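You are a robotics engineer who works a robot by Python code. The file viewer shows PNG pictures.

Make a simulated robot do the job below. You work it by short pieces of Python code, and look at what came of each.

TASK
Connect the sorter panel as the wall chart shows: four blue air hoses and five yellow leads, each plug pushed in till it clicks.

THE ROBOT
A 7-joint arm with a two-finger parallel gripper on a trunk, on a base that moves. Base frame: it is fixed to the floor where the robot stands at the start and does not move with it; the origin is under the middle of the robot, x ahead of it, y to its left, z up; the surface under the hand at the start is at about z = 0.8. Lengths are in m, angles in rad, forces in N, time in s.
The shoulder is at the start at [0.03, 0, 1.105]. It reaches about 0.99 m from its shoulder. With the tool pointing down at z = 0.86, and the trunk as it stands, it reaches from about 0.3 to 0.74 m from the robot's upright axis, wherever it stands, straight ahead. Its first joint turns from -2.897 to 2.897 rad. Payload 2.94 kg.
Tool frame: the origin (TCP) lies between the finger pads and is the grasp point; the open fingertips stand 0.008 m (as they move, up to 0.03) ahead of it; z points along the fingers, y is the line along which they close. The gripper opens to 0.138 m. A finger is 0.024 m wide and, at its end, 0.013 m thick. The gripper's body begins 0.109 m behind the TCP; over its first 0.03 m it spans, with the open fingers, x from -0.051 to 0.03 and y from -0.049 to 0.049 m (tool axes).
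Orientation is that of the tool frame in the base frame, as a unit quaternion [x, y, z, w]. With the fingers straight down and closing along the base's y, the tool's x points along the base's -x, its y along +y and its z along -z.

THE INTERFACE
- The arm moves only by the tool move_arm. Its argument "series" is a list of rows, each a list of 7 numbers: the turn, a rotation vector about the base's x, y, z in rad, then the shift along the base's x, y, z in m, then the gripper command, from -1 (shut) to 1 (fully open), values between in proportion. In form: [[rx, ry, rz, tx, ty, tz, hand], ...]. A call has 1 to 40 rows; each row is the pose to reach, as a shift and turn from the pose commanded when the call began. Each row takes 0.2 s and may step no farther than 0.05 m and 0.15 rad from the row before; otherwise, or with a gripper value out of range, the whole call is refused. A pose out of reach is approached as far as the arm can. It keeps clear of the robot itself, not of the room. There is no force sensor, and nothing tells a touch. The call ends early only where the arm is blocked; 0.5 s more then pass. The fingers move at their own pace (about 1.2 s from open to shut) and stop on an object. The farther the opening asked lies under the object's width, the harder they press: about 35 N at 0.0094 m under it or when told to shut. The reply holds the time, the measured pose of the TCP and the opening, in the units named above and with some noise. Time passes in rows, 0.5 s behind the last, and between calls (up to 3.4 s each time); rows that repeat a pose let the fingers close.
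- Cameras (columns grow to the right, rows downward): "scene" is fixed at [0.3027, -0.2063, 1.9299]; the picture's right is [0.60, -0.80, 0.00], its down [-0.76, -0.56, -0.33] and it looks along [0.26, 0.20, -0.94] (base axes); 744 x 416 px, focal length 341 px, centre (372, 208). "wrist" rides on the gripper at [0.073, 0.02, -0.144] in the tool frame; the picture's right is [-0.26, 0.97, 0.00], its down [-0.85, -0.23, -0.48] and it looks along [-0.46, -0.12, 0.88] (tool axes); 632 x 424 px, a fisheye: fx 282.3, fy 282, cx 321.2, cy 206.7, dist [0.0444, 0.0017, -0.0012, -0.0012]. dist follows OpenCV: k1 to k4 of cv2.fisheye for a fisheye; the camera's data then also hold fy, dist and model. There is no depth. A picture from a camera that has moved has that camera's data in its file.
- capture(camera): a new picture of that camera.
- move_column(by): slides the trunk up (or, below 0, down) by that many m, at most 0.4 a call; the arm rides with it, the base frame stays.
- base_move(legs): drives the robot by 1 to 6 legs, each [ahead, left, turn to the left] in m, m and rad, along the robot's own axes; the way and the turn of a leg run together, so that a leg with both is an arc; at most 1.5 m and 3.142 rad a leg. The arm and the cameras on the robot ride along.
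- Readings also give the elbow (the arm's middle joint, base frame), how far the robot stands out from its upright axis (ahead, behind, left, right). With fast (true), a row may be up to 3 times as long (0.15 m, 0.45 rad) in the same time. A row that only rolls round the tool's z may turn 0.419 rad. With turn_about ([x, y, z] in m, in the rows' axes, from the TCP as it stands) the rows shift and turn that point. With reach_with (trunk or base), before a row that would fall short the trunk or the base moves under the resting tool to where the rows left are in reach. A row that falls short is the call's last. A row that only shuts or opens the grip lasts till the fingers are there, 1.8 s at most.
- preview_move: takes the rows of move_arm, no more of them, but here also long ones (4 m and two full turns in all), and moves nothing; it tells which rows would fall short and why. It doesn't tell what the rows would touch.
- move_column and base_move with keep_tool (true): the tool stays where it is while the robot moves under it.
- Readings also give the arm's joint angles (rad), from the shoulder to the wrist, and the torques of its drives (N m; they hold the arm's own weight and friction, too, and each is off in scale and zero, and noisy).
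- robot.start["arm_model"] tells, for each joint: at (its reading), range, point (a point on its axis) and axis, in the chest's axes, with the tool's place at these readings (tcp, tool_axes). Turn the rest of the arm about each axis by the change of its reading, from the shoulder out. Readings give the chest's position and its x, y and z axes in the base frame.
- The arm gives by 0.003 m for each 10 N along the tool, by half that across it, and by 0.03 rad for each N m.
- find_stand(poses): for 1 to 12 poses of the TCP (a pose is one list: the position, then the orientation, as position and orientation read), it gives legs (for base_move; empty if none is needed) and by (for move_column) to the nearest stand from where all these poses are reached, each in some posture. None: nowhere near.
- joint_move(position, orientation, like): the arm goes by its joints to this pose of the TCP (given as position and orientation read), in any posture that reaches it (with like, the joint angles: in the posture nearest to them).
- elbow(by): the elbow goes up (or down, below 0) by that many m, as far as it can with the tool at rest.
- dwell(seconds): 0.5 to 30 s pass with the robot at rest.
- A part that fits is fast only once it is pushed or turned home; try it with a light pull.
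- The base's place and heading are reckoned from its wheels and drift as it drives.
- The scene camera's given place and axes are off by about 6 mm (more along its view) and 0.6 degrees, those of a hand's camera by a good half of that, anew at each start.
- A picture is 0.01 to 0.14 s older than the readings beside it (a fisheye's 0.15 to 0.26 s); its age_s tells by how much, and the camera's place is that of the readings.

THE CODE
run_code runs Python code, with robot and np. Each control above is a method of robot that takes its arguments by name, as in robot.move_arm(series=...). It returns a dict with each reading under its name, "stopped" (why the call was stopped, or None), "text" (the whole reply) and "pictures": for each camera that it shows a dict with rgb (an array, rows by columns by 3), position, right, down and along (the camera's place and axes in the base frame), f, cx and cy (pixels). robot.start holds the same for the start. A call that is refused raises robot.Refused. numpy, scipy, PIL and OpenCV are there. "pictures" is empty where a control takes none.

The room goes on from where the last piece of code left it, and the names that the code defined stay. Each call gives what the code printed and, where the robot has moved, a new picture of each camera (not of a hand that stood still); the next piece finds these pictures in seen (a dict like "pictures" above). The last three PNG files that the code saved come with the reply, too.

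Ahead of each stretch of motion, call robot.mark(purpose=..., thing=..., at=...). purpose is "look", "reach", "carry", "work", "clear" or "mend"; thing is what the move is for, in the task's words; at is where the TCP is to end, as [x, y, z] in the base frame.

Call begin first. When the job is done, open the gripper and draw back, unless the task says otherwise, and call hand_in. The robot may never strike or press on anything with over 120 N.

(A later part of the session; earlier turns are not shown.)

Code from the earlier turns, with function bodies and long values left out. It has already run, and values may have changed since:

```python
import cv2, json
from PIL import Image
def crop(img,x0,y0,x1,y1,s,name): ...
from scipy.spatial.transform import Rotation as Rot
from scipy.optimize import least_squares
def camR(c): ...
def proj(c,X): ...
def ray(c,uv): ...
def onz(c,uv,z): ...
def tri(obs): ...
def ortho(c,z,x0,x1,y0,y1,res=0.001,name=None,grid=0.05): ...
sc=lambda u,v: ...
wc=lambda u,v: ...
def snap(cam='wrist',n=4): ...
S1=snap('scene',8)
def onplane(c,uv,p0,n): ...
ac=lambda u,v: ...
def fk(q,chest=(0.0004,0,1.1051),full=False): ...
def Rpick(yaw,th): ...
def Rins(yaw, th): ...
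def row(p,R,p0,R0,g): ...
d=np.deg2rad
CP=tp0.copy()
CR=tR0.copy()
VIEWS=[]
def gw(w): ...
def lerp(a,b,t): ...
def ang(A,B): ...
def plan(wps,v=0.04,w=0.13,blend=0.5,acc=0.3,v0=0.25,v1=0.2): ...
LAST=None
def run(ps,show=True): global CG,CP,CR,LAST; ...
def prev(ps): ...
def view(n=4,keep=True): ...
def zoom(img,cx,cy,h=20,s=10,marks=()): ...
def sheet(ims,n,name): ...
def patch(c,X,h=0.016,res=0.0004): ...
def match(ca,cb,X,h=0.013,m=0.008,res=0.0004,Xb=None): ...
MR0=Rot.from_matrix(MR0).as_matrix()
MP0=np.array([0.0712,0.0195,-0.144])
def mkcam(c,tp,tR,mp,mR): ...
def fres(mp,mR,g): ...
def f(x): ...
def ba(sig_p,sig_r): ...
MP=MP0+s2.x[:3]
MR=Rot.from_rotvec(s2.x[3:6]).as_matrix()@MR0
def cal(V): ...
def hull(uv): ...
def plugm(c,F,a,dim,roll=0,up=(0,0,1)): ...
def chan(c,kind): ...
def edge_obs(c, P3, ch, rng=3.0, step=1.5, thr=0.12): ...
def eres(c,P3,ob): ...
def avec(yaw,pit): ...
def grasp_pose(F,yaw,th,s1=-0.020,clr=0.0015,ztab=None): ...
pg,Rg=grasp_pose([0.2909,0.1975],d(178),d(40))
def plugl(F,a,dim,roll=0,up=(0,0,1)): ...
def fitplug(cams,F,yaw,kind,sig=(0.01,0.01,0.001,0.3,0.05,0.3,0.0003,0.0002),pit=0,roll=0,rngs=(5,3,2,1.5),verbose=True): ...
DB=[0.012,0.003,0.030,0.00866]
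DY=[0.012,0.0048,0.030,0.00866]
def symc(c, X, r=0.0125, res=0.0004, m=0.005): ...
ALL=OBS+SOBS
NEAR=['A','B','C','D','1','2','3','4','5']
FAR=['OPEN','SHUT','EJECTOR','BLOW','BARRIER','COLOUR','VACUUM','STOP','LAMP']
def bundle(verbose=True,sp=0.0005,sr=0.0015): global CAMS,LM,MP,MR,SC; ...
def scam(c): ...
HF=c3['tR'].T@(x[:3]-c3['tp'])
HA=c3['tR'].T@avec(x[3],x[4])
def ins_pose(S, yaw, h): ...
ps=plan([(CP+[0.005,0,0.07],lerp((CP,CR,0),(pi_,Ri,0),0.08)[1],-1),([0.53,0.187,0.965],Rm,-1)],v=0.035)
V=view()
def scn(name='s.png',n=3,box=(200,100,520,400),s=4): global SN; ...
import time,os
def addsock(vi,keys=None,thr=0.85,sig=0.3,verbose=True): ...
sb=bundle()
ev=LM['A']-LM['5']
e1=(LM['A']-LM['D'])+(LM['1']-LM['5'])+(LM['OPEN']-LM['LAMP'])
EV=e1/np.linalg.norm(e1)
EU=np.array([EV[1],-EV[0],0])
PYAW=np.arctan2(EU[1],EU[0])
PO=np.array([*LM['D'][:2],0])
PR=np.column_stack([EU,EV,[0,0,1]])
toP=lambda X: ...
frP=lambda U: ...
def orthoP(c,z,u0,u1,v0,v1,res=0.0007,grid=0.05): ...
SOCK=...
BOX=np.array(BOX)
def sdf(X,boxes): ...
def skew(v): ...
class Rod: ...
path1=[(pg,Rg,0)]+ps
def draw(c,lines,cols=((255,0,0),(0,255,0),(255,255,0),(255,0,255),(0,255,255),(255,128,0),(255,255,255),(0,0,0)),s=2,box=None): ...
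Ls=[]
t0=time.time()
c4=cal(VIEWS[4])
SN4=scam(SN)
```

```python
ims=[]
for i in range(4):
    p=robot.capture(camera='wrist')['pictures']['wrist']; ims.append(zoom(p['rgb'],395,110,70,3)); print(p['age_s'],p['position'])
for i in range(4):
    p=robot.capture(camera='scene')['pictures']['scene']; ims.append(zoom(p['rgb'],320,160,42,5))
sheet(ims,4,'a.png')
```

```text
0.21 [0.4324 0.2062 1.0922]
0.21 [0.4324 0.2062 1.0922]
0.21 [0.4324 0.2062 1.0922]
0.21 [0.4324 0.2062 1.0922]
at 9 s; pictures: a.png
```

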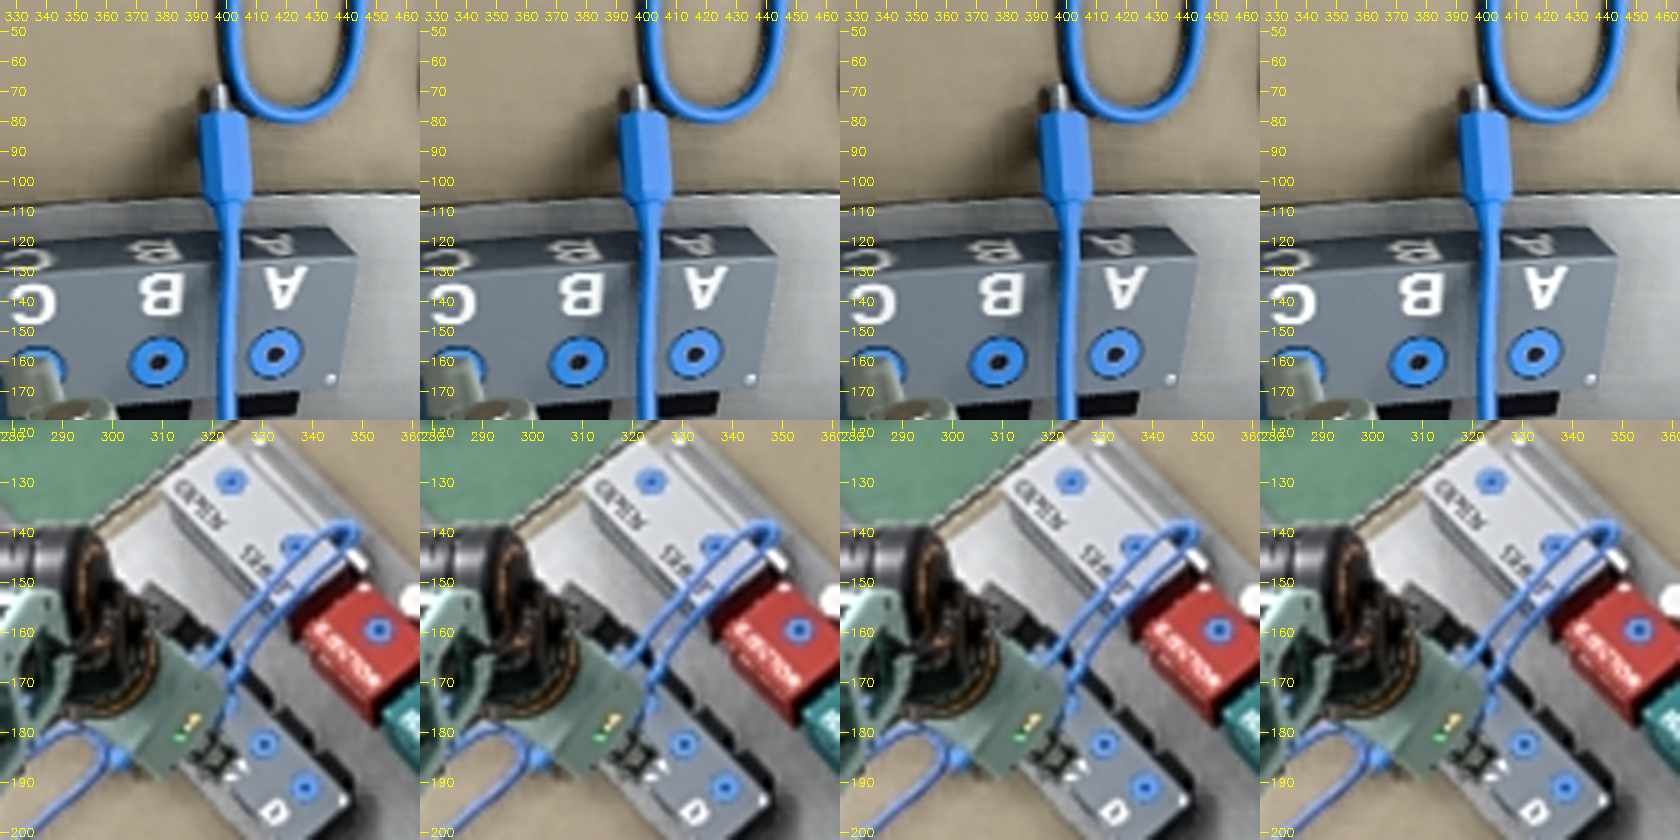

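```python
for V in VIEWS[1:]: print([a[0].round(4).tolist() for a in V['rawc']])
def view(n=3,keep=True):
    robot.capture(camera='wrist')
    c=snap('wrist',n); c['tp']=np.array(LAST['position']); c['tR']=Rot.from_quat(LAST['orientation']).as_matrix(); c['width']=LAST['width']; c['q']=np.array(LAST['joint angles']); c['tau']=np.array(LAST['joint torques']); c['cp']=CP.copy(); c['cR']=CR.copy()
    if keep: VIEWS.append(c); c['id']=len(VIEWS)-1
    return c
VIEWS[4]['rgb']=snap('wrist',3)['rgb']; c4=cal(VIEWS[4])
x=fitplug([c4],onz(c4,[398.5,78],0.812),d(172),'b',sig=(0.01,0.01,0.01,0.3,0.5,0.3,0.0001,0.0001),pit=d(-25))
# static fit: free-hanging shapes with weak friction
import copy
Ls=[]
for EI,mp in ((0.7e-3,0.008),(1e-3,0.008),(1.3e-3,0.008),(1.6e-3,0.008),(1.0e-3,0.004),(2e-3,0.016)):
    rd=Rod(1,EI=EI,mp=mp,mu=0.02).drive(path1,HF,HA,settle=60); Ls.append(rd.line()); print(EI,mp,rd.free(),rd.P[:,2].max())
Image.fromarray(draw(c4,Ls)).save('a.png'); Image.fromarray(draw(SN4,Ls,s=8,box=(260,120,380,230))).save('b.png')
```

```text
[[0.3336, 0.2499, 1.1634], [0.3336, 0.2499, 1.1634], [0.3336, 0.2499, 1.1634], [0.3336, 0.2499, 1.1634]]
[[0.3993, 0.2112, 1.0326], [0.3993, 0.2112, 1.0326], [0.3993, 0.2112, 1.0326], [0.3993, 0.2112, 1.0326]]
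[[0.3916, 0.2127, 0.9748], [0.3916, 0.2127, 0.9748], [0.3916, 0.2127, 0.9748], [0.3916, 0.2127, 0.9748]]
[[0.4323, 0.2061, 1.0922], [0.4324, 0.2062, 1.0922], [0.4324, 0.2062, 1.0922], [0.4324, 0.2062, 1.0922]]
F [0.527  0.2848 0.7995] yaw,pit,roll [161.4 -43.1  -9.1] lb,rb [0.03   0.0087] n [49] med 0.04
0.0007 0.008 (array([0.5254, 0.2349, 0.8061]), array([-0.7928, -0.0686, -0.6057])) 0.9724668989029054
0.001 0.008 (array([0.5283, 0.2453, 0.806 ]), array([-0.7771, -0.09  , -0.6229])) 0.976445868685004
0.0013 0.008 (array([0.5354, 0.2581, 0.8076]), array([-0.6641, -0.0966, -0.7414])) 0.9837141665352134
0.0016 0.008 (array([0.5484, 0.2507, 0.8286]), array([-0.6564, -0.0856, -0.7495])) 1.0016440213850875
0.001 0.004 (array([0.5296, 0.2479, 0.8067]), array([-0.7534, -0.085 , -0.652 ])) 0.9771949695796882
0.002 0.016 (array([0.5402, 0.2679, 0.8079]), array([-0.5849, -0.1054, -0.8042])) 0.9916057266448538
at 9 s; pictures: a.png, b.png
```

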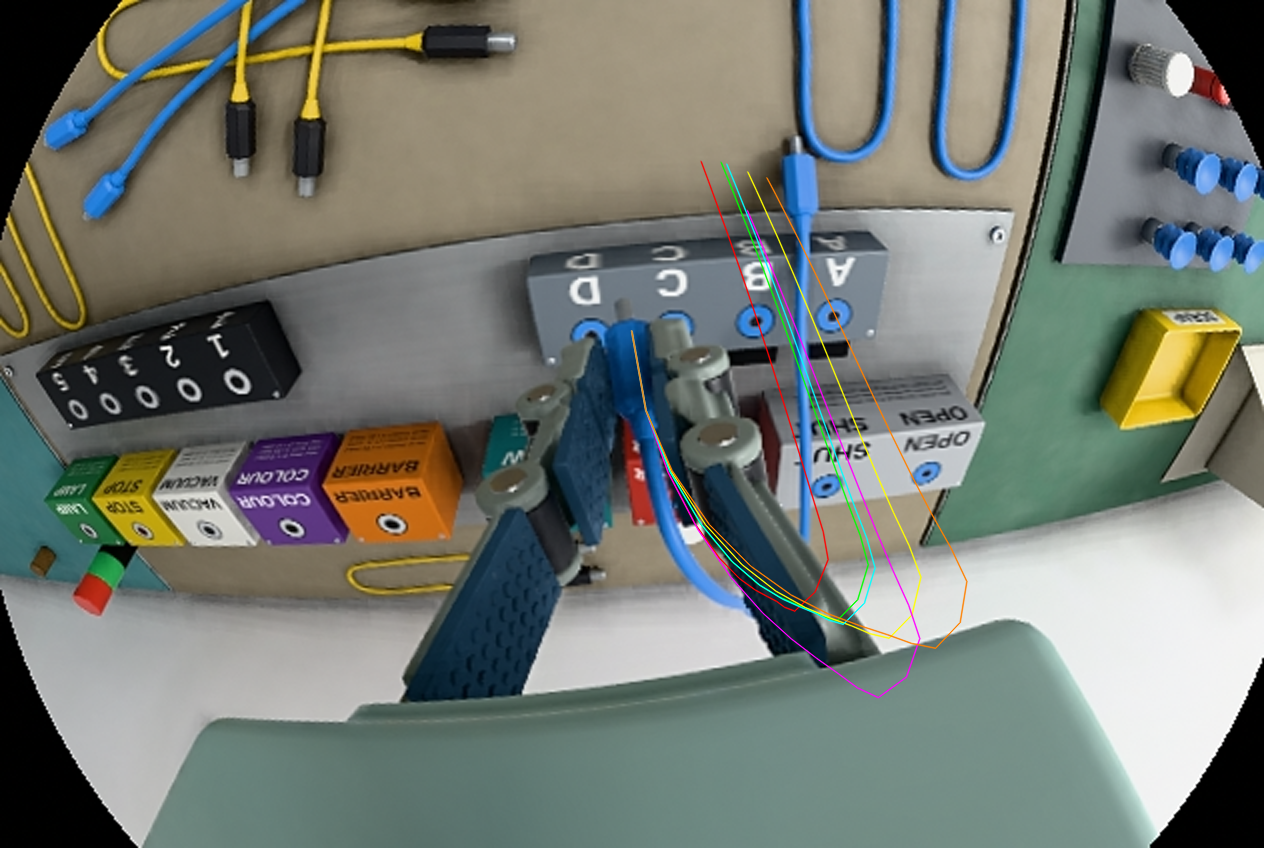

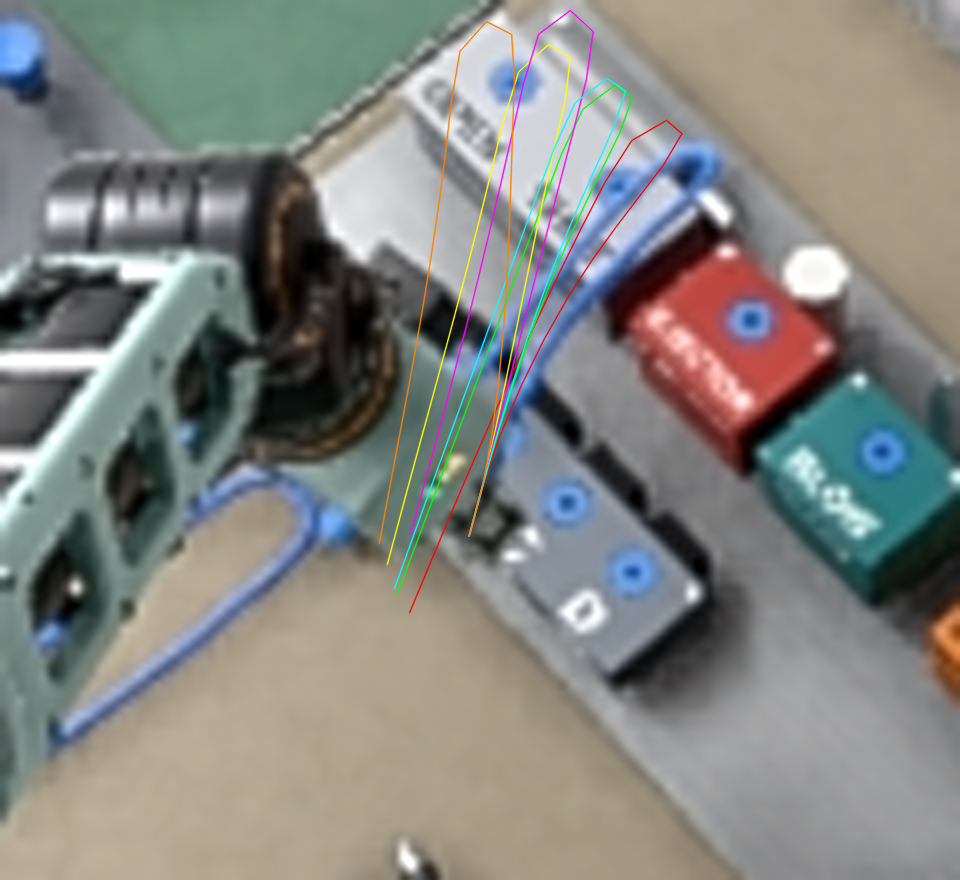

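```python
from PIL import ImageDraw
def plot3(lines,name=None,u=(-0.35,0.3),v=(-0.15,0.35),s=900,extra=()):
    cols=['red','green','orange','magenta','cyan','blue','brown','black','purple','olive']
    W=int((v[1]-v[0])*s); H=int((u[1]-u[0])*s); Z=int(0.35*s)
    im=Image.new('RGB',(W+Z,H+Z),'white'); dr=ImageDraw.Draw(im)
    T=lambda U:((v[1]-U[1])*s,(u[1]-U[0])*s); Sd=lambda U:(W+(U[2]-0.79)*s,(u[1]-U[0])*s); Fr=lambda U:((v[1]-U[1])*s,H+Z-(U[2]-0.79)*s)
    for b in BOX[1:]:
        if b[5]>1: continue
        for f in (T,Sd,Fr):
            a_,b_=f([b[0],max(b[2],v[0]),0.798]),f([b[1],min(b[3],v[1]),b[5]])
            if b[3]>v[0] and b[2]<v[1]: dr.rectangle([min(a_[0],b_[0]),min(a_[1],b_[1]),max(a_[0],b_[0]),max(a_[1],b_[1])],outline='gray')
    for k,vv in SOCK.items():
        if v[0]<vv<v[1]: x,y=T([0 if len(k)==1 else .11,vv]); dr.ellipse([x-4,y-4,x+4,y+4],outline='black'); dr.text((x-4,y+5),k[:3],fill='black')
    for i,L in enumerate(lines):
        U=toP(L)
        for f in (T,Sd,Fr):
            dr.line([f(p) for p in U],fill=cols[i%10],width=2); dr.line([f(p) for p in U[-3:-1]],fill=cols[i%10],width=9); dr.line([f(p) for p in U[:2]],fill=cols[i%10],width=5)
    for L in extra:
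        for f in (T,Sd,Fr): dr.line([f(p) for p in toP(L)],fill='gray',width=1)
    if name: im.save(name)
    return np.array(im)
ims=[]
for EI,mu in ((0.8e-3,0.1),(1.2e-3,0.25)):
    base=Rod(1,EI=EI,mu=0.05).drive(path1,HF,HA,settle=40); base.mu=mu; Ls=[]
    for k in ('D','B','EJECTOR','BLOW'):
        rd=copy.deepcopy(base); a,Ra=ins_pose(LM[k],0,0.035); b,_=ins_pose(LM[k],0,0)
        rd.drive([(CP,CR,0),(a,Ra,0),(b,Ra,0)],HF,HA,settle=60); Ls.append(rd.line()); print(k,toP(rd.free()[0]),rd.free()[1]@PR)
    ims.append(plot3(Ls))
sheet(ims,2,'a.png')
```

```text
D [-0.0648  0.0303  0.8056] [-0.5872 -0.5234 -0.6174]
B [-0.0607  0.0864  0.8045] [-0.3983 -0.7588 -0.5153]
EJECTOR [-0.0648  0.0852  0.8057] [-0.6449 -0.4496 -0.6181]
BLOW [-0.0667  0.0193  0.8057] [-0.6977 -0.3616 -0.6184]
D [-0.0549  0.0678  0.8083] [-0.2775 -0.1309 -0.9518]
B [-0.0535  0.1168  0.8076] [-0.2221 -0.4195 -0.8801]
EJECTOR [-0.0598  0.0993  0.8078] [-0.4896 -0.2066 -0.8471]
BLOW [-0.0605  0.0489  0.8078] [-0.5175 -0.0331 -0.855 ]
at 9 s; pictures: a.png
```

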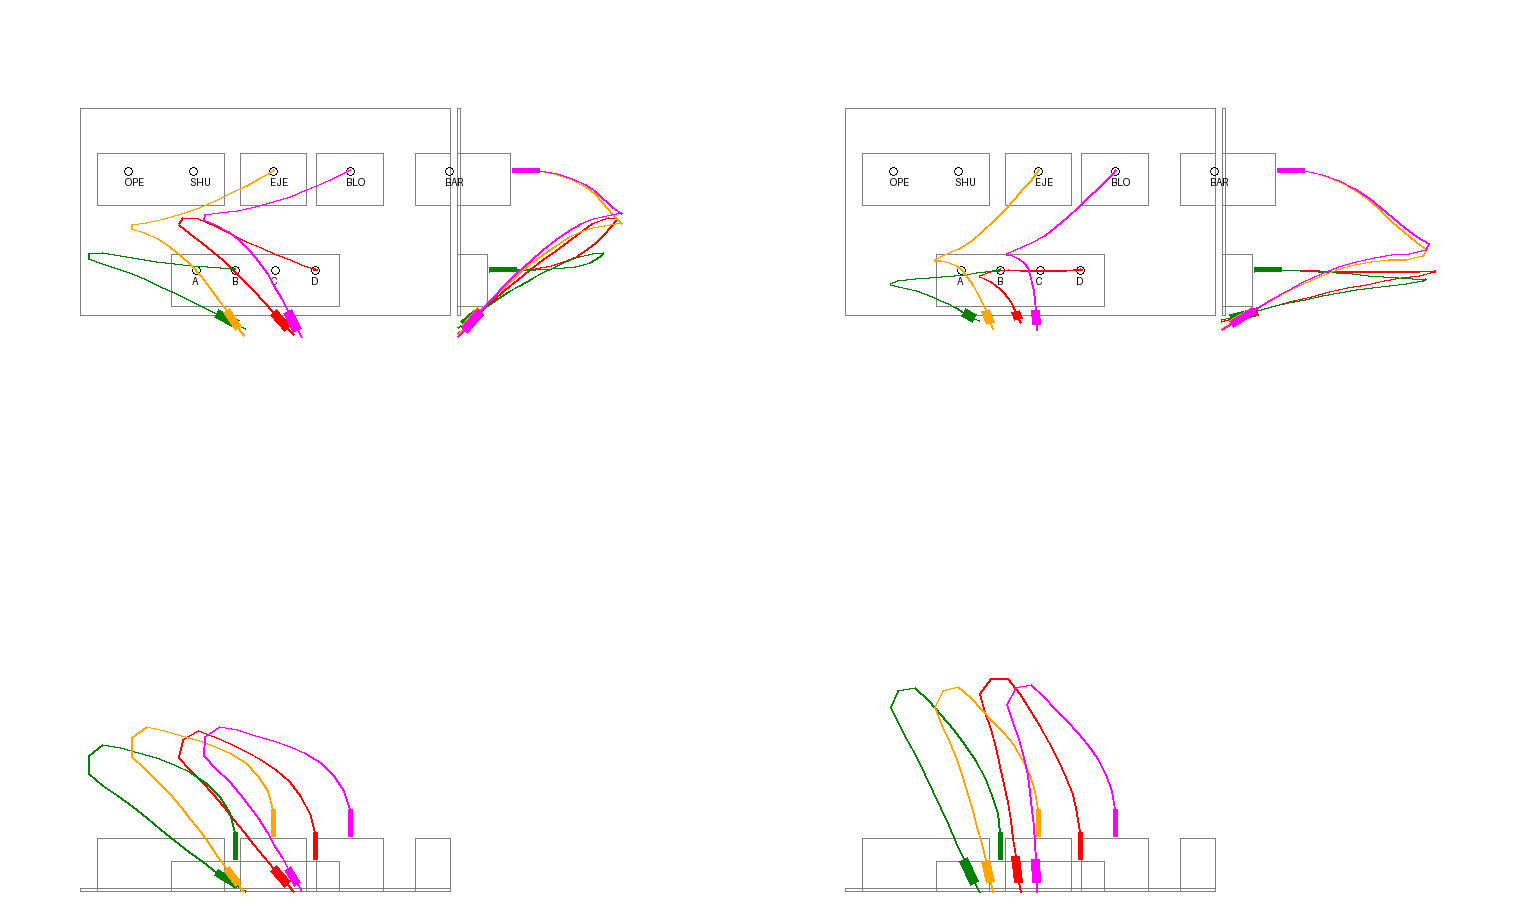

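```python
a,Ra=ins_pose(LM['EJECTOR'],0,0.06); b,_=ins_pose(LM['EJECTOR'],0,0.024)
ps=plan([(a,Ra,-1),(b,Ra,-1)],v=0.03); print(len(ps),prev(ps))
r=run(ps); V=view(); scn(box=(250,100,410,240),s=7)
c=cal(V); print(c['tp']-CP)
def sockm(c,S,r=(0.004,0.011)):
    t=np.linspace(0,2*np.pi,40); return [proj(c,S+q*np.c_[np.cos(t),np.sin(t),0*t]) for q in r]
def held(c): return c['tp']+c['tR']@HF,c['tR']@HA
F,a=held(c); print('F',F,a); u=proj(c,F+0.012*a)
sheet([zoom(c['rgb'],*u,h=40,s=9),zoom(c['rgb'],*u,h=40,s=9,marks=plugm(c,F,a,DB,up=c['tR'][:,0])+sockm(c,LM['EJECTOR']))],2,'a.png')
```

```text
9 every row is in reach
rows 9 t 11.6 stopped None pos [0.6766, 0.1787, 0.9173] err mm [ 0.5 -0.8 -1.2] rot mrad [-1.9  0.5 -0.7] w 0.0158
   q [-0.576, 0.681, -0.283, 1.761, -0.859, 0.113, 1.241] tau [0.82, -17.92, -3.1, -5.94, -0.07, -0.19, 0.19]
[-0.0006 -0.0004 -0.0003]
F [0.697  0.1794 0.8827] [-0.0013  0.0021 -1.    ]
at 12 s; pictures: scene, wrist, s.png, a.png
```

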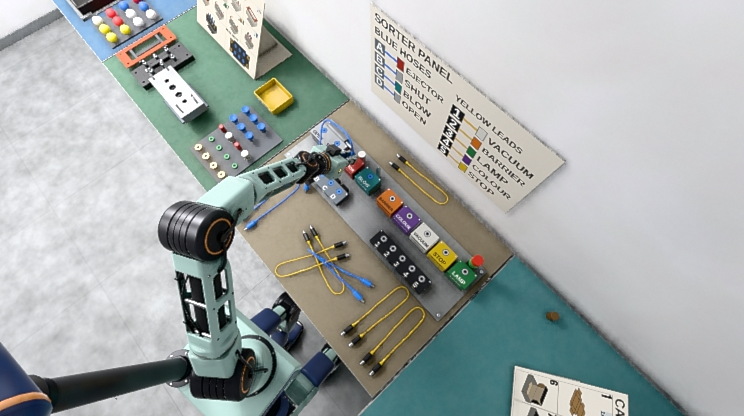

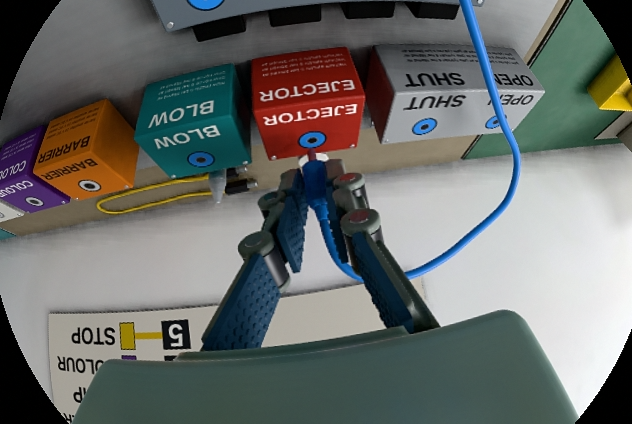

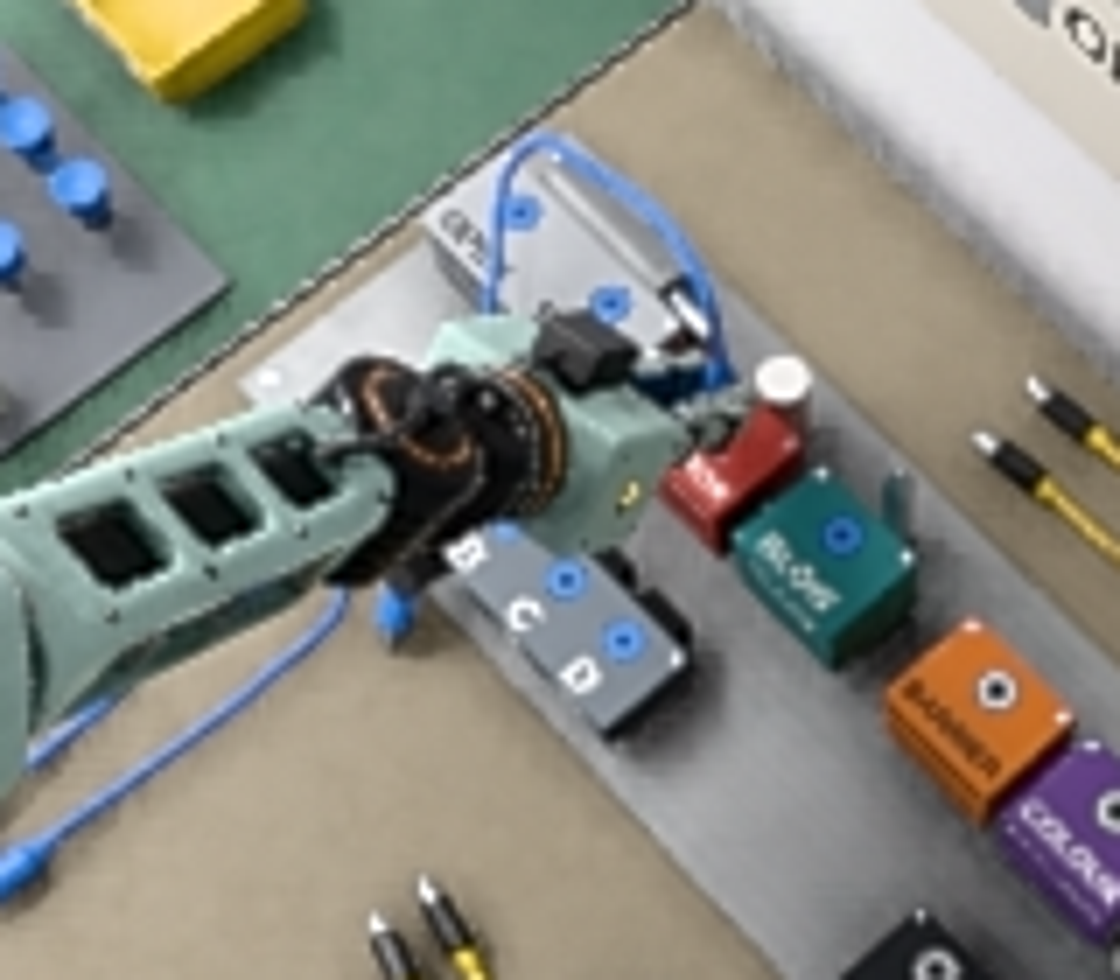

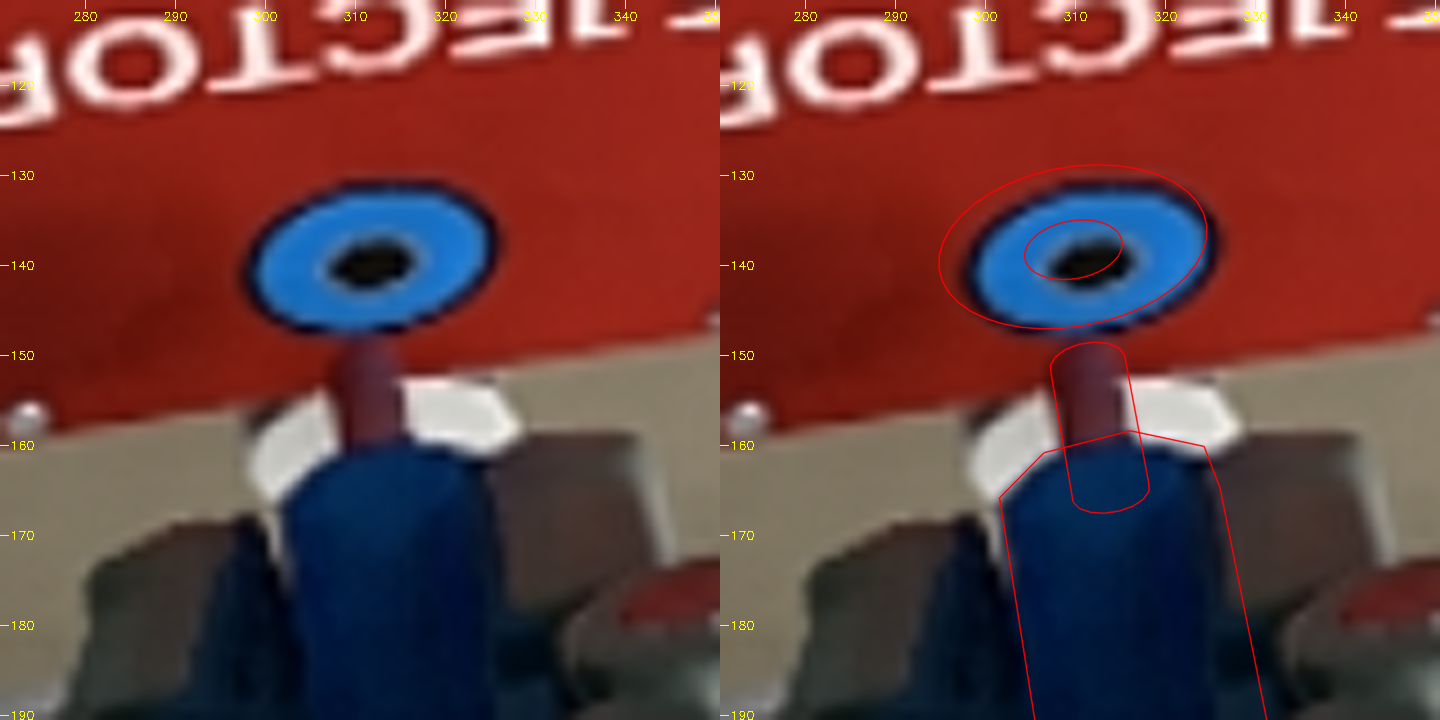

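```python
PAN=np.array([*LM['D'],PYAW,0.025])
def sockX(pan):
    eu=avec(pan[3],0); ev=avec(pan[3]+np.pi/2,0)
    return {k:pan[:3]+v*ev+(0 if len(k)==1 else 1)*(0.11*eu+[0,0,pan[4]]) for k,v in SOCK.items()}
def bundle(verbose=True,sp=0.0005,sr=0.0015):
    global MP,MR,SC,LM,CAMS,PAN,PO,PR,EU,EV,PYAW,XB
    nm=sorted(set(o[0] for o in ALL)-set(SOCK)); vs=sorted(set(o[1] for o in ALL if o[1]!='S')); nv=len(vs); an=nm+list(SOCK)
    base=[cal(VIEWS[v]) for v in vs]
    def cams(x):
        mp=MP0+x[:3]; mR=Rot.from_rotvec(x[3:6]).as_matrix()@MR0; o={}
        for i,v in enumerate(vs):
            e=x[26+6*i:32+6*i]; o[v]=mkcam(base[i],base[i]['tp']+e[:3],Rot.from_rotvec(e[3:]).as_matrix()@base[i]['tR'],mp,mR)
        s=dict(S1); s['position']=S1['position']+x[15:18]; s['right'],s['down'],s['along']=Rot.from_rotvec(x[18:21]).as_matrix()@camR(S1); o['S']=s
        return o,mp,mR
    grp={v:[o for o in ALL if o[1]==v] for v in vs+['S']}
    gi={v:np.array([an.index(o[0]) for o in g]) for v,g in grp.items()}; gu={v:np.array([o[2] for o in g]) for v,g in grp.items()}; gs={v:np.array([o[3] for o in g])[:,None] for v,g in grp.items()}
    XX=lambda x:np.vstack([x[26+6*nv:].reshape(-1,3),list(sockX(x[21:26]).values())])
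    def f(x):
        o,mp,mR=cams(x); X=XX(x); r=[((proj(o[v],X[gi[v]])-gu[v])/gs[v]).ravel() for v in grp]
        return np.r_[np.concatenate(r),fres(mp,mR,x[6:15]),x[:3]/.004,x[3:6]/.007,x[15:18]/.007,x[18:21]/.01,x[26:26+6*nv]/np.tile([sp]*3+[sr]*3,nv)]
    s=least_squares(f,np.r_[sb.x[:21],PAN,np.zeros(6*nv),np.ravel([LM[n] for n in nm])],loss='soft_l1',x_scale=1e-3,max_nfev=20)
    CAMS,MP,MR=cams(s.x); SC=CAMS['S']; LM=dict(zip(an,XX(s.x))); PAN=s.x[21:26]; PYAW=PAN[3]; EU=avec(PYAW,0); EV=avec(PYAW+np.pi/2,0); PO=np.array([*PAN[:2],0]); PR=np.column_stack([EU,EV,[0,0,1]])
    sd=np.sqrt(np.diag(np.linalg.inv(s.jac.T@s.jac)))
    if verbose:
        print('cost',round(s.cost,1),'n',len(s.fun),'mount',s.x[:6],'sd',sd[:6],'fing',s.x[6:15]); print('pan',PAN,sd[21:26],'plug z',np.mean([LM[k][2] for k in('b1L','b1R','b2L','b2R','b3R')]))
        print(dict(zip(vs,np.round(s.x[26:26+6*nv].reshape(-1,6)*1e3,1).tolist())))
    return s
addsock(5,thr=0.85,sig=0.2)
sb=bundle()
cs=[CAMS[0],CAMS[1],CAMS[2]]
c3=cal(VIEWS[3])
for k in ('b1L','b1R','b2L','b2R','hU'):
    uv,e=match(CAMS[2],c3,LM[k],h=0.02,m=0.006); print(k,uv-proj(c3,LM[k]),e)
    if e>0.8: ALL.append((k,3,uv,0.7))
sb=bundle(); cs=[CAMS[0],CAMS[1],CAMS[2]]; c3=CAMS[3]
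for F,yaw in (([0.2955,0.332,0.806],168.5),([0.3027,0.371,0.806],168.7)):
    fitplug(cs+[c3],F,d(yaw),'b',sig=(0.01,0.01,0.005,0.3,0.001,0.1,0.002,0.001))
x=fitplug(cs+[c3],[0.2909,0.1975,0.806],d(178),'b',sig=(0.01,0.01,0.005,0.3,0.001,0.1,0.0005,0.0003))
HFn=c3['tR'].T@(x[:3]-c3['tp']); print(HFn,HF)
c=CAMS[5]
for h in (HF,HFn): print('tip offset',(c['tp']+c['tR']@(h+0.012*HA)-LM['EJECTOR'])*1e3)
```

```text
[('SHUT', [2.3, 1.5], 0.91), ('EJECTOR', [2.4, 1.0], 0.96), ('BLOW', [2.1, 0.6], 0.92), ('BARRIER', [2.1, -0.0], 0.92), ('COLOUR', [2.2, -0.4], 0.91)]
cost 14.7 n 296 mount [-0.0004  0.0022  0.0012  0.0073 -0.0071  0.0037] sd [0.0004 0.0002 0.0008 0.0022 0.0012 0.0007] fing [ 0.0136  0.0147  0.0397 -0.0294 -0.0082  0.0129  0.0128  0.0362  0.0119]
pan [ 0.5817  0.1555  0.8352 -0.1857  0.0251] [0.0006 0.0004 0.0008 0.0012 0.0003] plug z 0.8089161452010691
{0: [0.0, 0.2, 0.0, 0.2, -0.4, 1.3], 1: [-0.6, -0.0, -0.1, 0.3, 0.7, -1.4], 2: [0.5, -0.1, 0.4, -1.1, -0.2, 0.3], 4: [0.3, 0.2, -0.0, 0.6, -0.3, 1.0], 5: [-0.3, -0.5, -0.1, -0.0, 0.1, -0.7]}
Traceback (most recent call last):
  File "code24", line 34, in <module>
    uv,e=match(CAMS[2],c3,LM[k],h=0.02,m=0.006); print(k,uv-proj(c3,LM[k]),e)
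                                                         ~~^~~~~~~~~~~~~~~
TypeError: unsupported operand type(s) for -: 'NoneType' and 'float'
at 12 s; pictures: none, as the robot has not moved
```

```python
cs=[CAMS[0],CAMS[1],CAMS[2]]; c3=cal(VIEWS[3])
xs=[]
for F,yaw in (([0.2955,0.332,0.807],168.5),([0.3027,0.371,0.807],168.7)):
    xs.append(fitplug(cs+[c3],F,d(yaw),'b',sig=(0.01,0.01,0.005,0.3,0.001,0.1,0.002,0.001)))
x=fitplug(cs+[c3],[0.2909,0.1975,0.807],d(178),'b',sig=(0.01,0.01,0.005,0.3,0.001,0.1,0.0005,0.0003))
x=fitplug([c3],x[:3],d(178),'b',sig=(0.003,0.003,0.0001,0.05,0.001,0.1,0.0003,0.0002))
HFn=c3['tR'].T@(x[:3]-c3['tp']); print(HFn,HF, c3['tp'])
c=CAMS[5]
for h in (HF,HFn): print('tip offset',(c['tp']+c['tR']@(h+0.012*HA)-LM['EJECTOR'])*1e3)
print(c['tp']-CP)
ims=[]
for cc in (c3,c):
    F=cc['tp']+cc['tR']@HFn; a=cc['tR']@HA; ims.append(zoom(cc['rgb'],312,160,h=26,s=14,marks=plugm(cc,F,a,DB,up=cc['tR'][:,0])+sockm(cc,LM['EJECTOR'],(0.0036,0.010))))
sheet(ims,2,'a.png')
```

```text
F [0.297  0.332  0.8078] yaw,pit,roll [169.4  -0.    0.8] lb,rb [0.0289 0.0085] n [33, 39, 57, 72] med 0.18
F [0.3043 0.3708 0.8082] yaw,pit,roll [169.7  -0.    1.9] lb,rb [0.0291 0.0085] n [33, 41, 53, 71] med 0.12
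F [0.2931 0.1974 0.8091] yaw,pit,roll [178.2  -0.   -0.4] lb,rb [0.0294 0.0084] n [33, 42, 39, 56] med 0.32
F [0.293  0.1974 0.8091] yaw,pit,roll [177.6  -0.   -3. ] lb,rb [0.0299 0.0085] n [57] med 0.17
[0.007  0.0007 0.0375] [0.0062 0.0003 0.041 ] [0.3262 0.1955 0.8278]
tip offset [-1.6138 -1.5623 10.2868]
tip offset [-4.4533 -1.1886 12.4668]
[-0.0009 -0.001  -0.0005]
at 12 s; pictures: a.png
```

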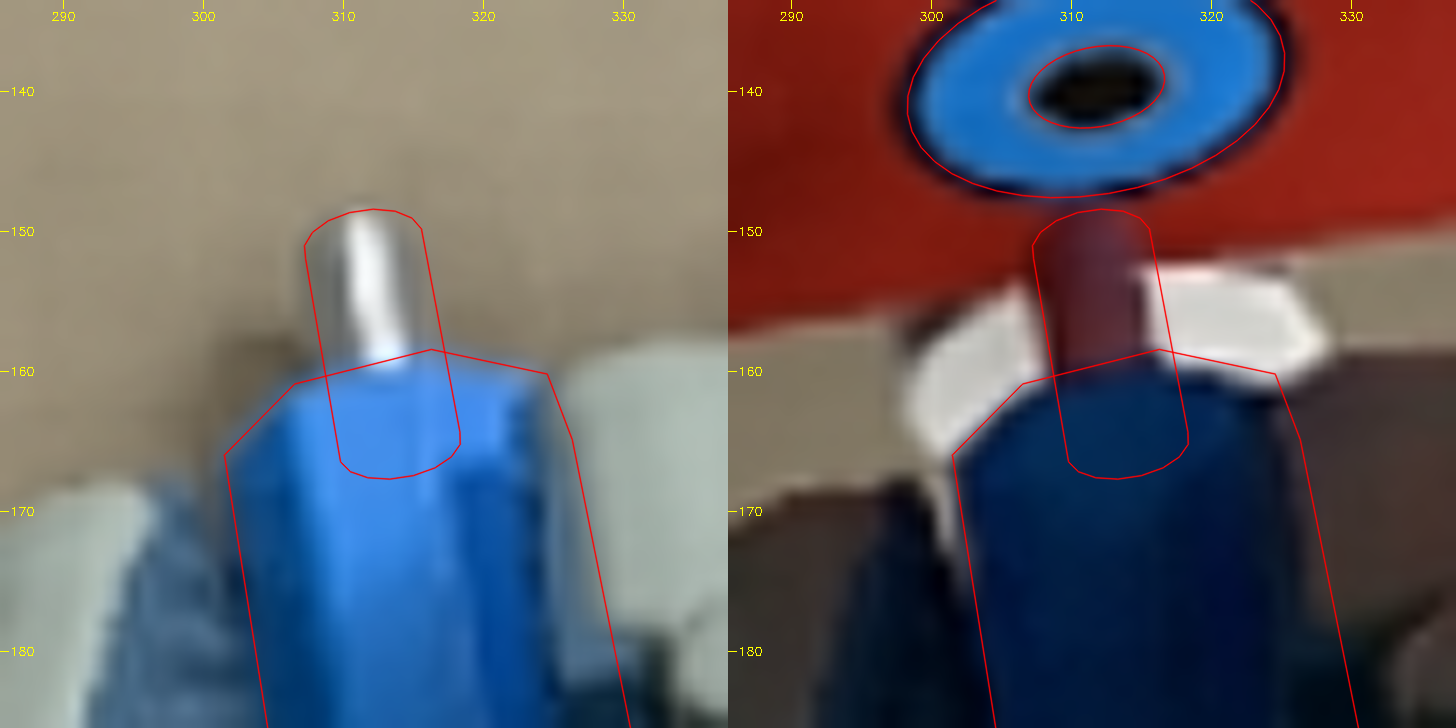

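```python
ZTAB=0.800; ZPL=0.808; ZT=0.0287
BOX[0,5]=0.800; BOX[1,5]=0.804; BOX[2:4,5]=0.835; BOX[4,5]=0.86; BOX[6:,5]=0.86
x=fitplug([c3],[0.2922,0.1974,0.808],d(178),'b',sig=(0.003,0.003,0.00001,0.05,0.001,0.1,0.0003,0.0002))
HF=c3['tR'].T@(x[:3]-c3['tp']); HF[1]-=0.0002; print(HF)
c=CAMS[5]; off=c['tp']+c['tR']@(HF+0.012*HA)-LM['EJECTOR']; print(off*1e3)
robot.mark(purpose='work',thing='blue air hose plug into EJECTOR',at=(CP-off-[0,0,0.012]).tolist())
p1=CP-off+[0,0,0.004]; p2=CP-off+[0,0,-0.0025]
r=run([((CP+p1)/2-[off[0]/2,off[1]/2,0],CR,-1),(p1,CR,-1),((p1+p2)/2,CR,-1),(p2,CR,-1)])
V=view()
def pnp(V,keys=None,thr=0.85,verbose=True):
    c=cal(V); ob=[]
    for k in (keys or list(SOCK)):
        u=proj(c,LM[k])
        if not(12<u[0]<620 and 8<u[1]<416) or (LM[k]-c['position'])@c['along']<0 or np.linalg.norm(LM[k]-c['position'])>0.5: continue
        X,e=symc(c,LM[k],m=0.003)
        if e>thr: ob.append((k,proj(c,X)))
    if not ob: print('no sockets seen'); return c
    mk=lambda x:mkcam(V,c['tp']+x[:3],Rot.from_rotvec(x[3:]).as_matrix()@c['tR'],MP,MR)
    s=least_squares(lambda x:np.r_[((proj(mk(x),np.array([LM[k] for k,_ in ob]))-[u for _,u in ob])/0.15).ravel(),x[:3]/0.0007,x[3:]/0.002],np.zeros(6),loss='soft_l1',x_scale=1e-3)
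    if verbose: print('pnp',[k for k,_ in ob],(s.x*1e3).round(1),'rms px %.2f'%(0.15*np.sqrt(np.mean(s.fun[:-6]**2))))
    o=mk(s.x); o['ob']=ob; return o
def inschk(V,k,kind='b',name='a.png',h=28):
    c=pnp(V); F,a=held(c); dim=DB if kind=='b' else DY
    print('tip-socket mm',((F+dim[0]*a-LM[k])*1e3).round(1),'axis',a.round(3),'tcp-cmd',((c['tp']-V['cp'])*1e3).round(1)); u=(proj(c,F)+proj(c,LM[k]))/2
    sheet([zoom(c['rgb'],*u,h=h,s=12),zoom(c['rgb'],*u,h=h,s=12,marks=plugm(c,F,a,dim,up=c['tR'][:,0])+sockm(c,LM[k],(dim[1]+0.0006,0.010)))],2,name); return c
c=inschk(V,'EJECTOR')
```

```text
F [0.2923 0.1973 0.808 ] yaw,pit,roll [177.6  -0.   -4. ] lb,rb [0.0293 0.0085] n [54] med 0.18
[0.0066 0.0004 0.0387]
[-3.35   -1.5404 11.7668]
rows 4 t 12.9 stopped None pos [0.6786, 0.1811, 0.9067] err mm [-0.9  0.   2.5] rot mrad [-1.2 -1.4 -2.6] w 0.0158
   q [-0.604, 0.719, -0.319, 1.747, -0.852, 0.087, 1.26] tau [0.33, -15.32, -2.68, -4.44, 0.08, -0.26, 0.22]
pnp ['BLOW'] [ 0.2 -0.5  1.9 -0.6 -0.1  0.1] rms px 0.02
tip-socket mm [ 0.1 -0.1  0.8] axis [ 0.003  0.001 -1.   ] tcp-cmd [-1.  -1.   2.7]
at 13 s; pictures: scene, wrist, a.png
```

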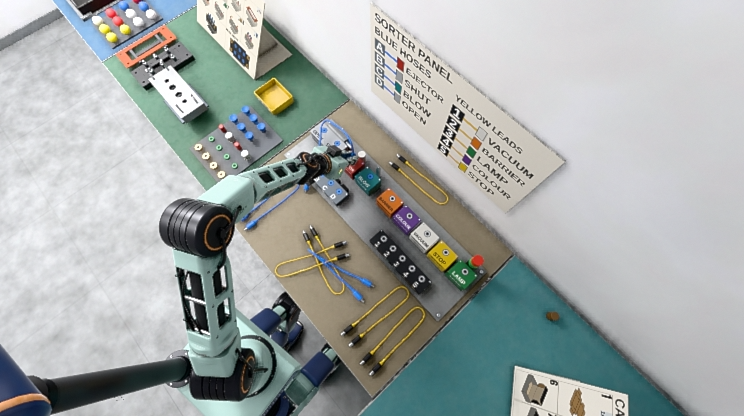

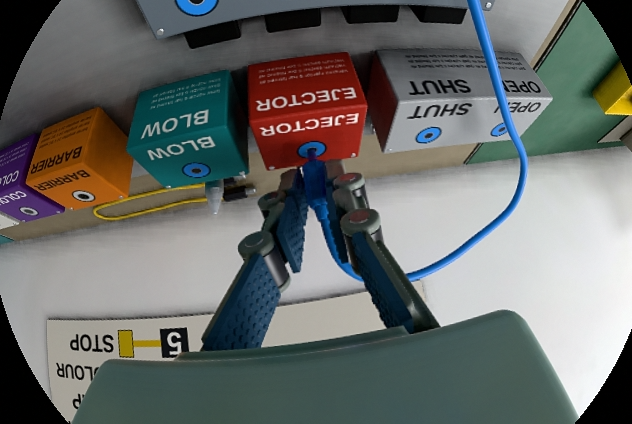

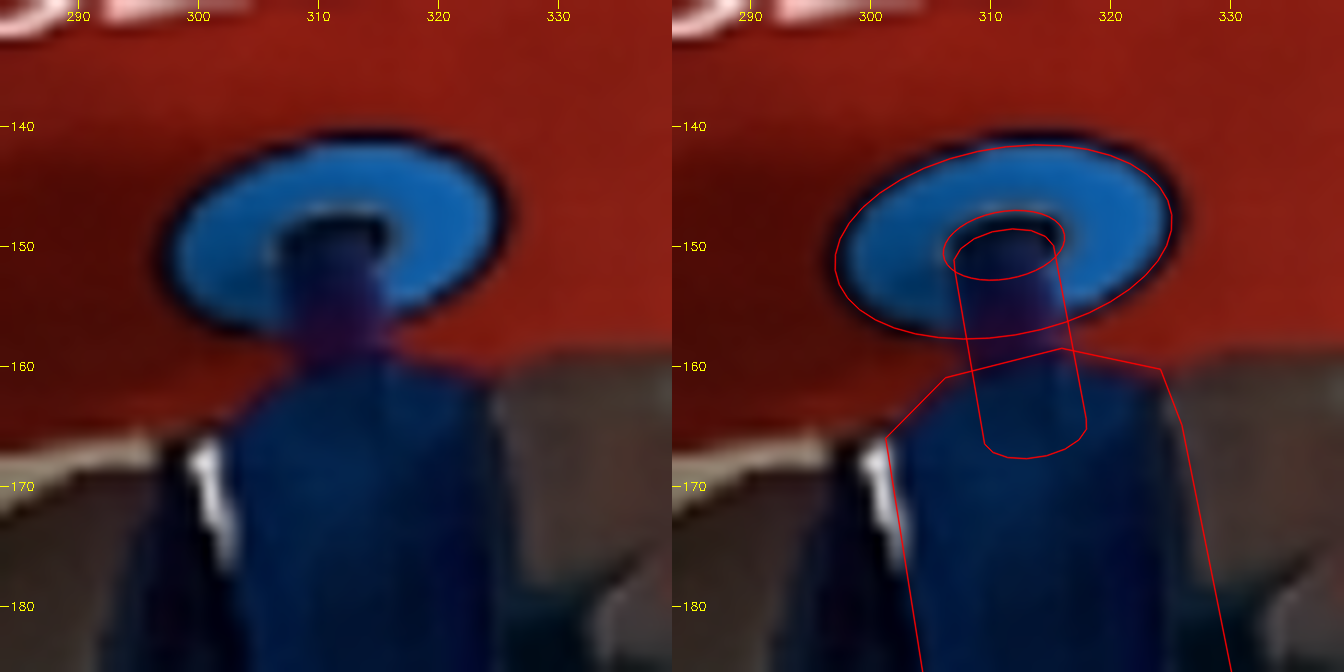

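```python
REFS=[]  # (camera, point on a box top) for matching lettering between views
def letter_pts():
    out=[]
    for k,v in SOCK.items():
        out.append((k,frP([-0.026,v,PAN[2]]) if len(k)==1 else frP([0.085,v,PAN[2]+PAN[4]])))
    return out
def pnp(V,thr=0.78,verbose=True,skip=(),refs=None):
    c=cal(V); ob=[]; tags=[]
    def vis(c,X,dm=0.5):
        u=proj(c,X); return 15<u[0]<617 and 8<u[1]<330 and (X-c['position'])@c['along']>0 and np.linalg.norm(X-c['position'])<dm
    for k in SOCK:
        if k in skip or not vis(c,LM[k]): continue
        X,e=symc(c,LM[k],r=0.012,m=0.004)
        if e>thr: ob.append((LM[k],proj(c,X),0.15 if e>0.88 else 0.3)); tags.append(k)
    for k,X in letter_pts():
        if not vis(c,X,0.35): continue
        cand=[r for r in (refs or CAMS.values()) if r is not SC and vis(r,X,0.4)]
        cand.sort(key=lambda r:np.linalg.norm(r['position']-c['position']))
        for r in cand[:2]:
            uv,e=match(r,c,X,h=0.009,m=0.005)
            if e>0.9: ob.append((X,uv,0.2)); tags.append("'"+k); break
    if not ob: print('no sockets seen'); return c
    mk=lambda x:mkcam(V,c['tp']+x[:3],Rot.from_rotvec(x[3:]).as_matrix()@c['tR'],MP,MR)
    Xs=np.array([o[0] for o in ob]); us=np.array([o[1] for o in ob]); ss=np.array([o[2] for o in ob])[:,None]
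    s=least_squares(lambda x:np.r_[((proj(mk(x),Xs)-us)/ss).ravel(),x[:3]/0.0008,x[3:]/0.002],np.zeros(6),loss='soft_l1',x_scale=1e-3)
    if verbose: print('pnp',tags,(s.x*1e3).round(1),'rms %.2f'%(np.sqrt(np.mean(s.fun[:-6]**2))),'sd',(np.sqrt(np.diag(np.linalg.inv(s.jac.T@s.jac)))[:3]*1e3).round(2))
    o=mk(s.x); o['ob']=ob; return o
c6=inschk(V,'EJECTOR')
print([a[0] for a in V['rawc']], V['tp'], cal(V)['tp'])
```

```text
pnp ['SHUT', 'BLOW', 'BARRIER', "'OPEN", "'SHUT", "'EJECTOR", "'BLOW", "'BARRIER"] [ 0.4 -0.7  1.9  0.3  0.1 -0.4] rms 0.45 sd [0.13 0.1  0.08]
tip-socket mm [ 0.3 -0.3  0.8] axis [ 0.002  0.002 -1.   ] tcp-cmd [-0.8 -1.2  2.7]
[array([0.5312, 0.2005, 0.9694]), array([0.5312, 0.2005, 0.9694]), array([0.5312, 0.2005, 0.9694])] [0.6786 0.1811 0.9067] [0.6783 0.1805 0.905 ]
at 13 s; pictures: a.png
```

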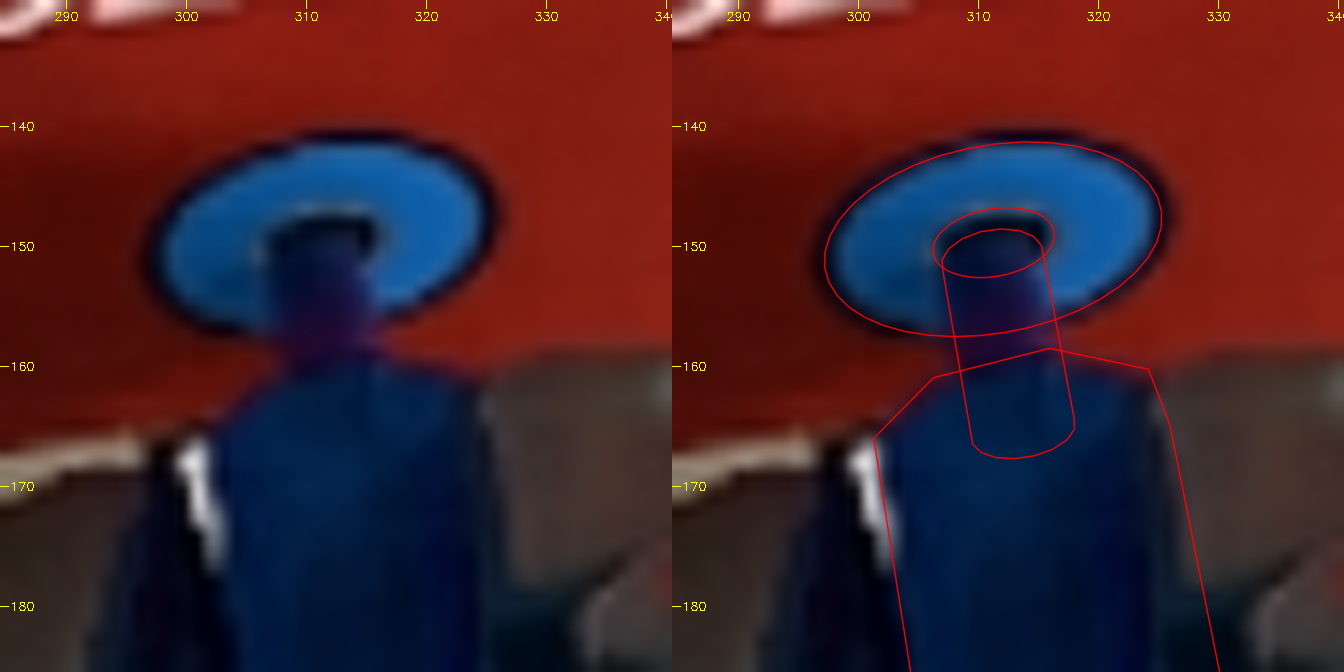

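```python
p0=CP.copy(); sh=np.array([-0.0016,0.0004,0])
r=run([(p0+sh*0.6+[0,0,0.002],CR,-1),(p0+sh+[0,0,0.002],CR,-1),(p0+sh,CR,-1),(p0+sh-[0,0,0.002],CR,-1)])
V=view(); c=inschk(V,'EJECTOR')
```

```text
rows 4 t 13.9 stopped None pos [0.6783, 0.1807, 0.904] err mm [ 0.4 -0.8  1.8] rot mrad [-1.9 -1.4 -0.7] w 0.0158
   q [-0.614, 0.724, -0.332, 1.749, -0.85, 0.079, 1.265] tau [0.91, -15.78, -3.53, -4.1, 0.08, -0.13, 0.2]
pnp ['SHUT', 'BLOW', 'BARRIER', 'COLOUR', "'OPEN", "'SHUT", "'EJECTOR", "'BLOW", "'BARRIER"] [-1.  -0.3  1.7  0.9  0.5  0.3] rms 0.28 sd [0.12 0.09 0.07]
tip-socket mm [-0.6  0.5 -1.7] axis [ 0.002  0.002 -1.   ] tcp-cmd [-0.1 -0.8  2.2]
at 14 s; pictures: scene, wrist, a.png
```

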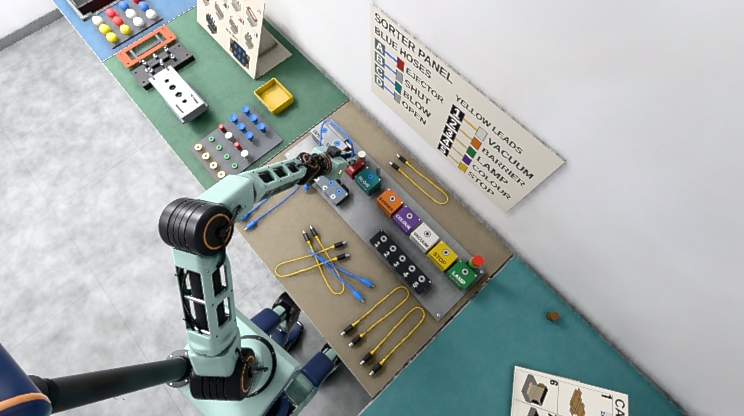

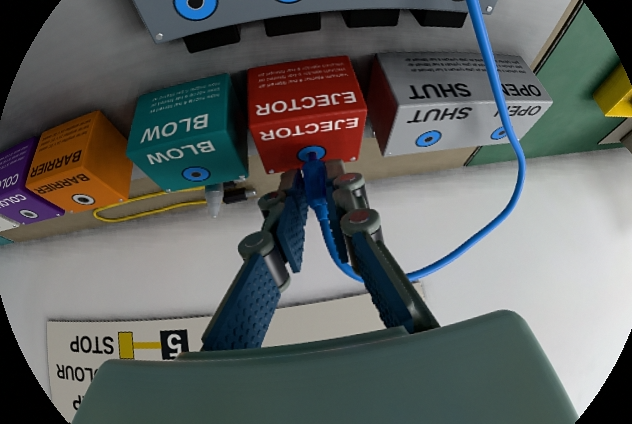

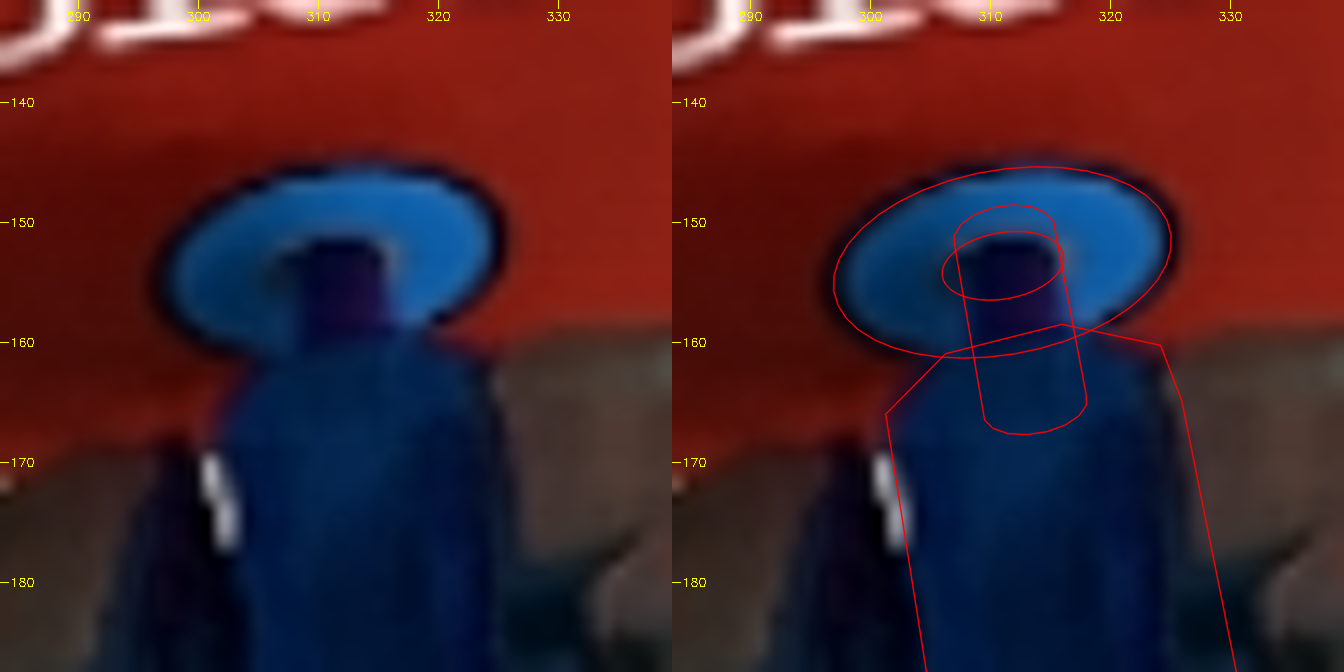

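```python
p0=CP.copy(); dz=0.0103-0.0022+0.006
r=run([(p0+[0,-0.0003,-dz*t],CR,-1) for t in (0.25,0.5,0.72,0.9,1.0)])
V=view(); c=inschk(V,'EJECTOR')
```

```text
rows 5 t 15.0 stopped None pos [0.6785, 0.1804, 0.8948] err mm [ 0.6 -0.8  6.7] rot mrad [ -0.5 -12.1  -4.4] w 0.0158
   q [-0.67, 0.757, -0.405, 1.758, -0.836, 0.028, 1.292] tau [0.74, -11.28, -2.59, -2.3, 0.22, -0.08, 0.24]
pnp ['SHUT', 'BLOW', 'BARRIER', "'OPEN", "'SHUT", "'EJECTOR", "'BLOW"] [-0.1 -0.6  1.8 -0.6  0.3  0.7] rms 0.34 sd [0.15 0.11 0.1 ]
tip-socket mm [ -0.7   0.5 -10.3] axis [ 0.013  0.004 -1.   ] tcp-cmd [-0.7 -0.6  7.6]
at 15 s; pictures: scene, wrist, a.png
```

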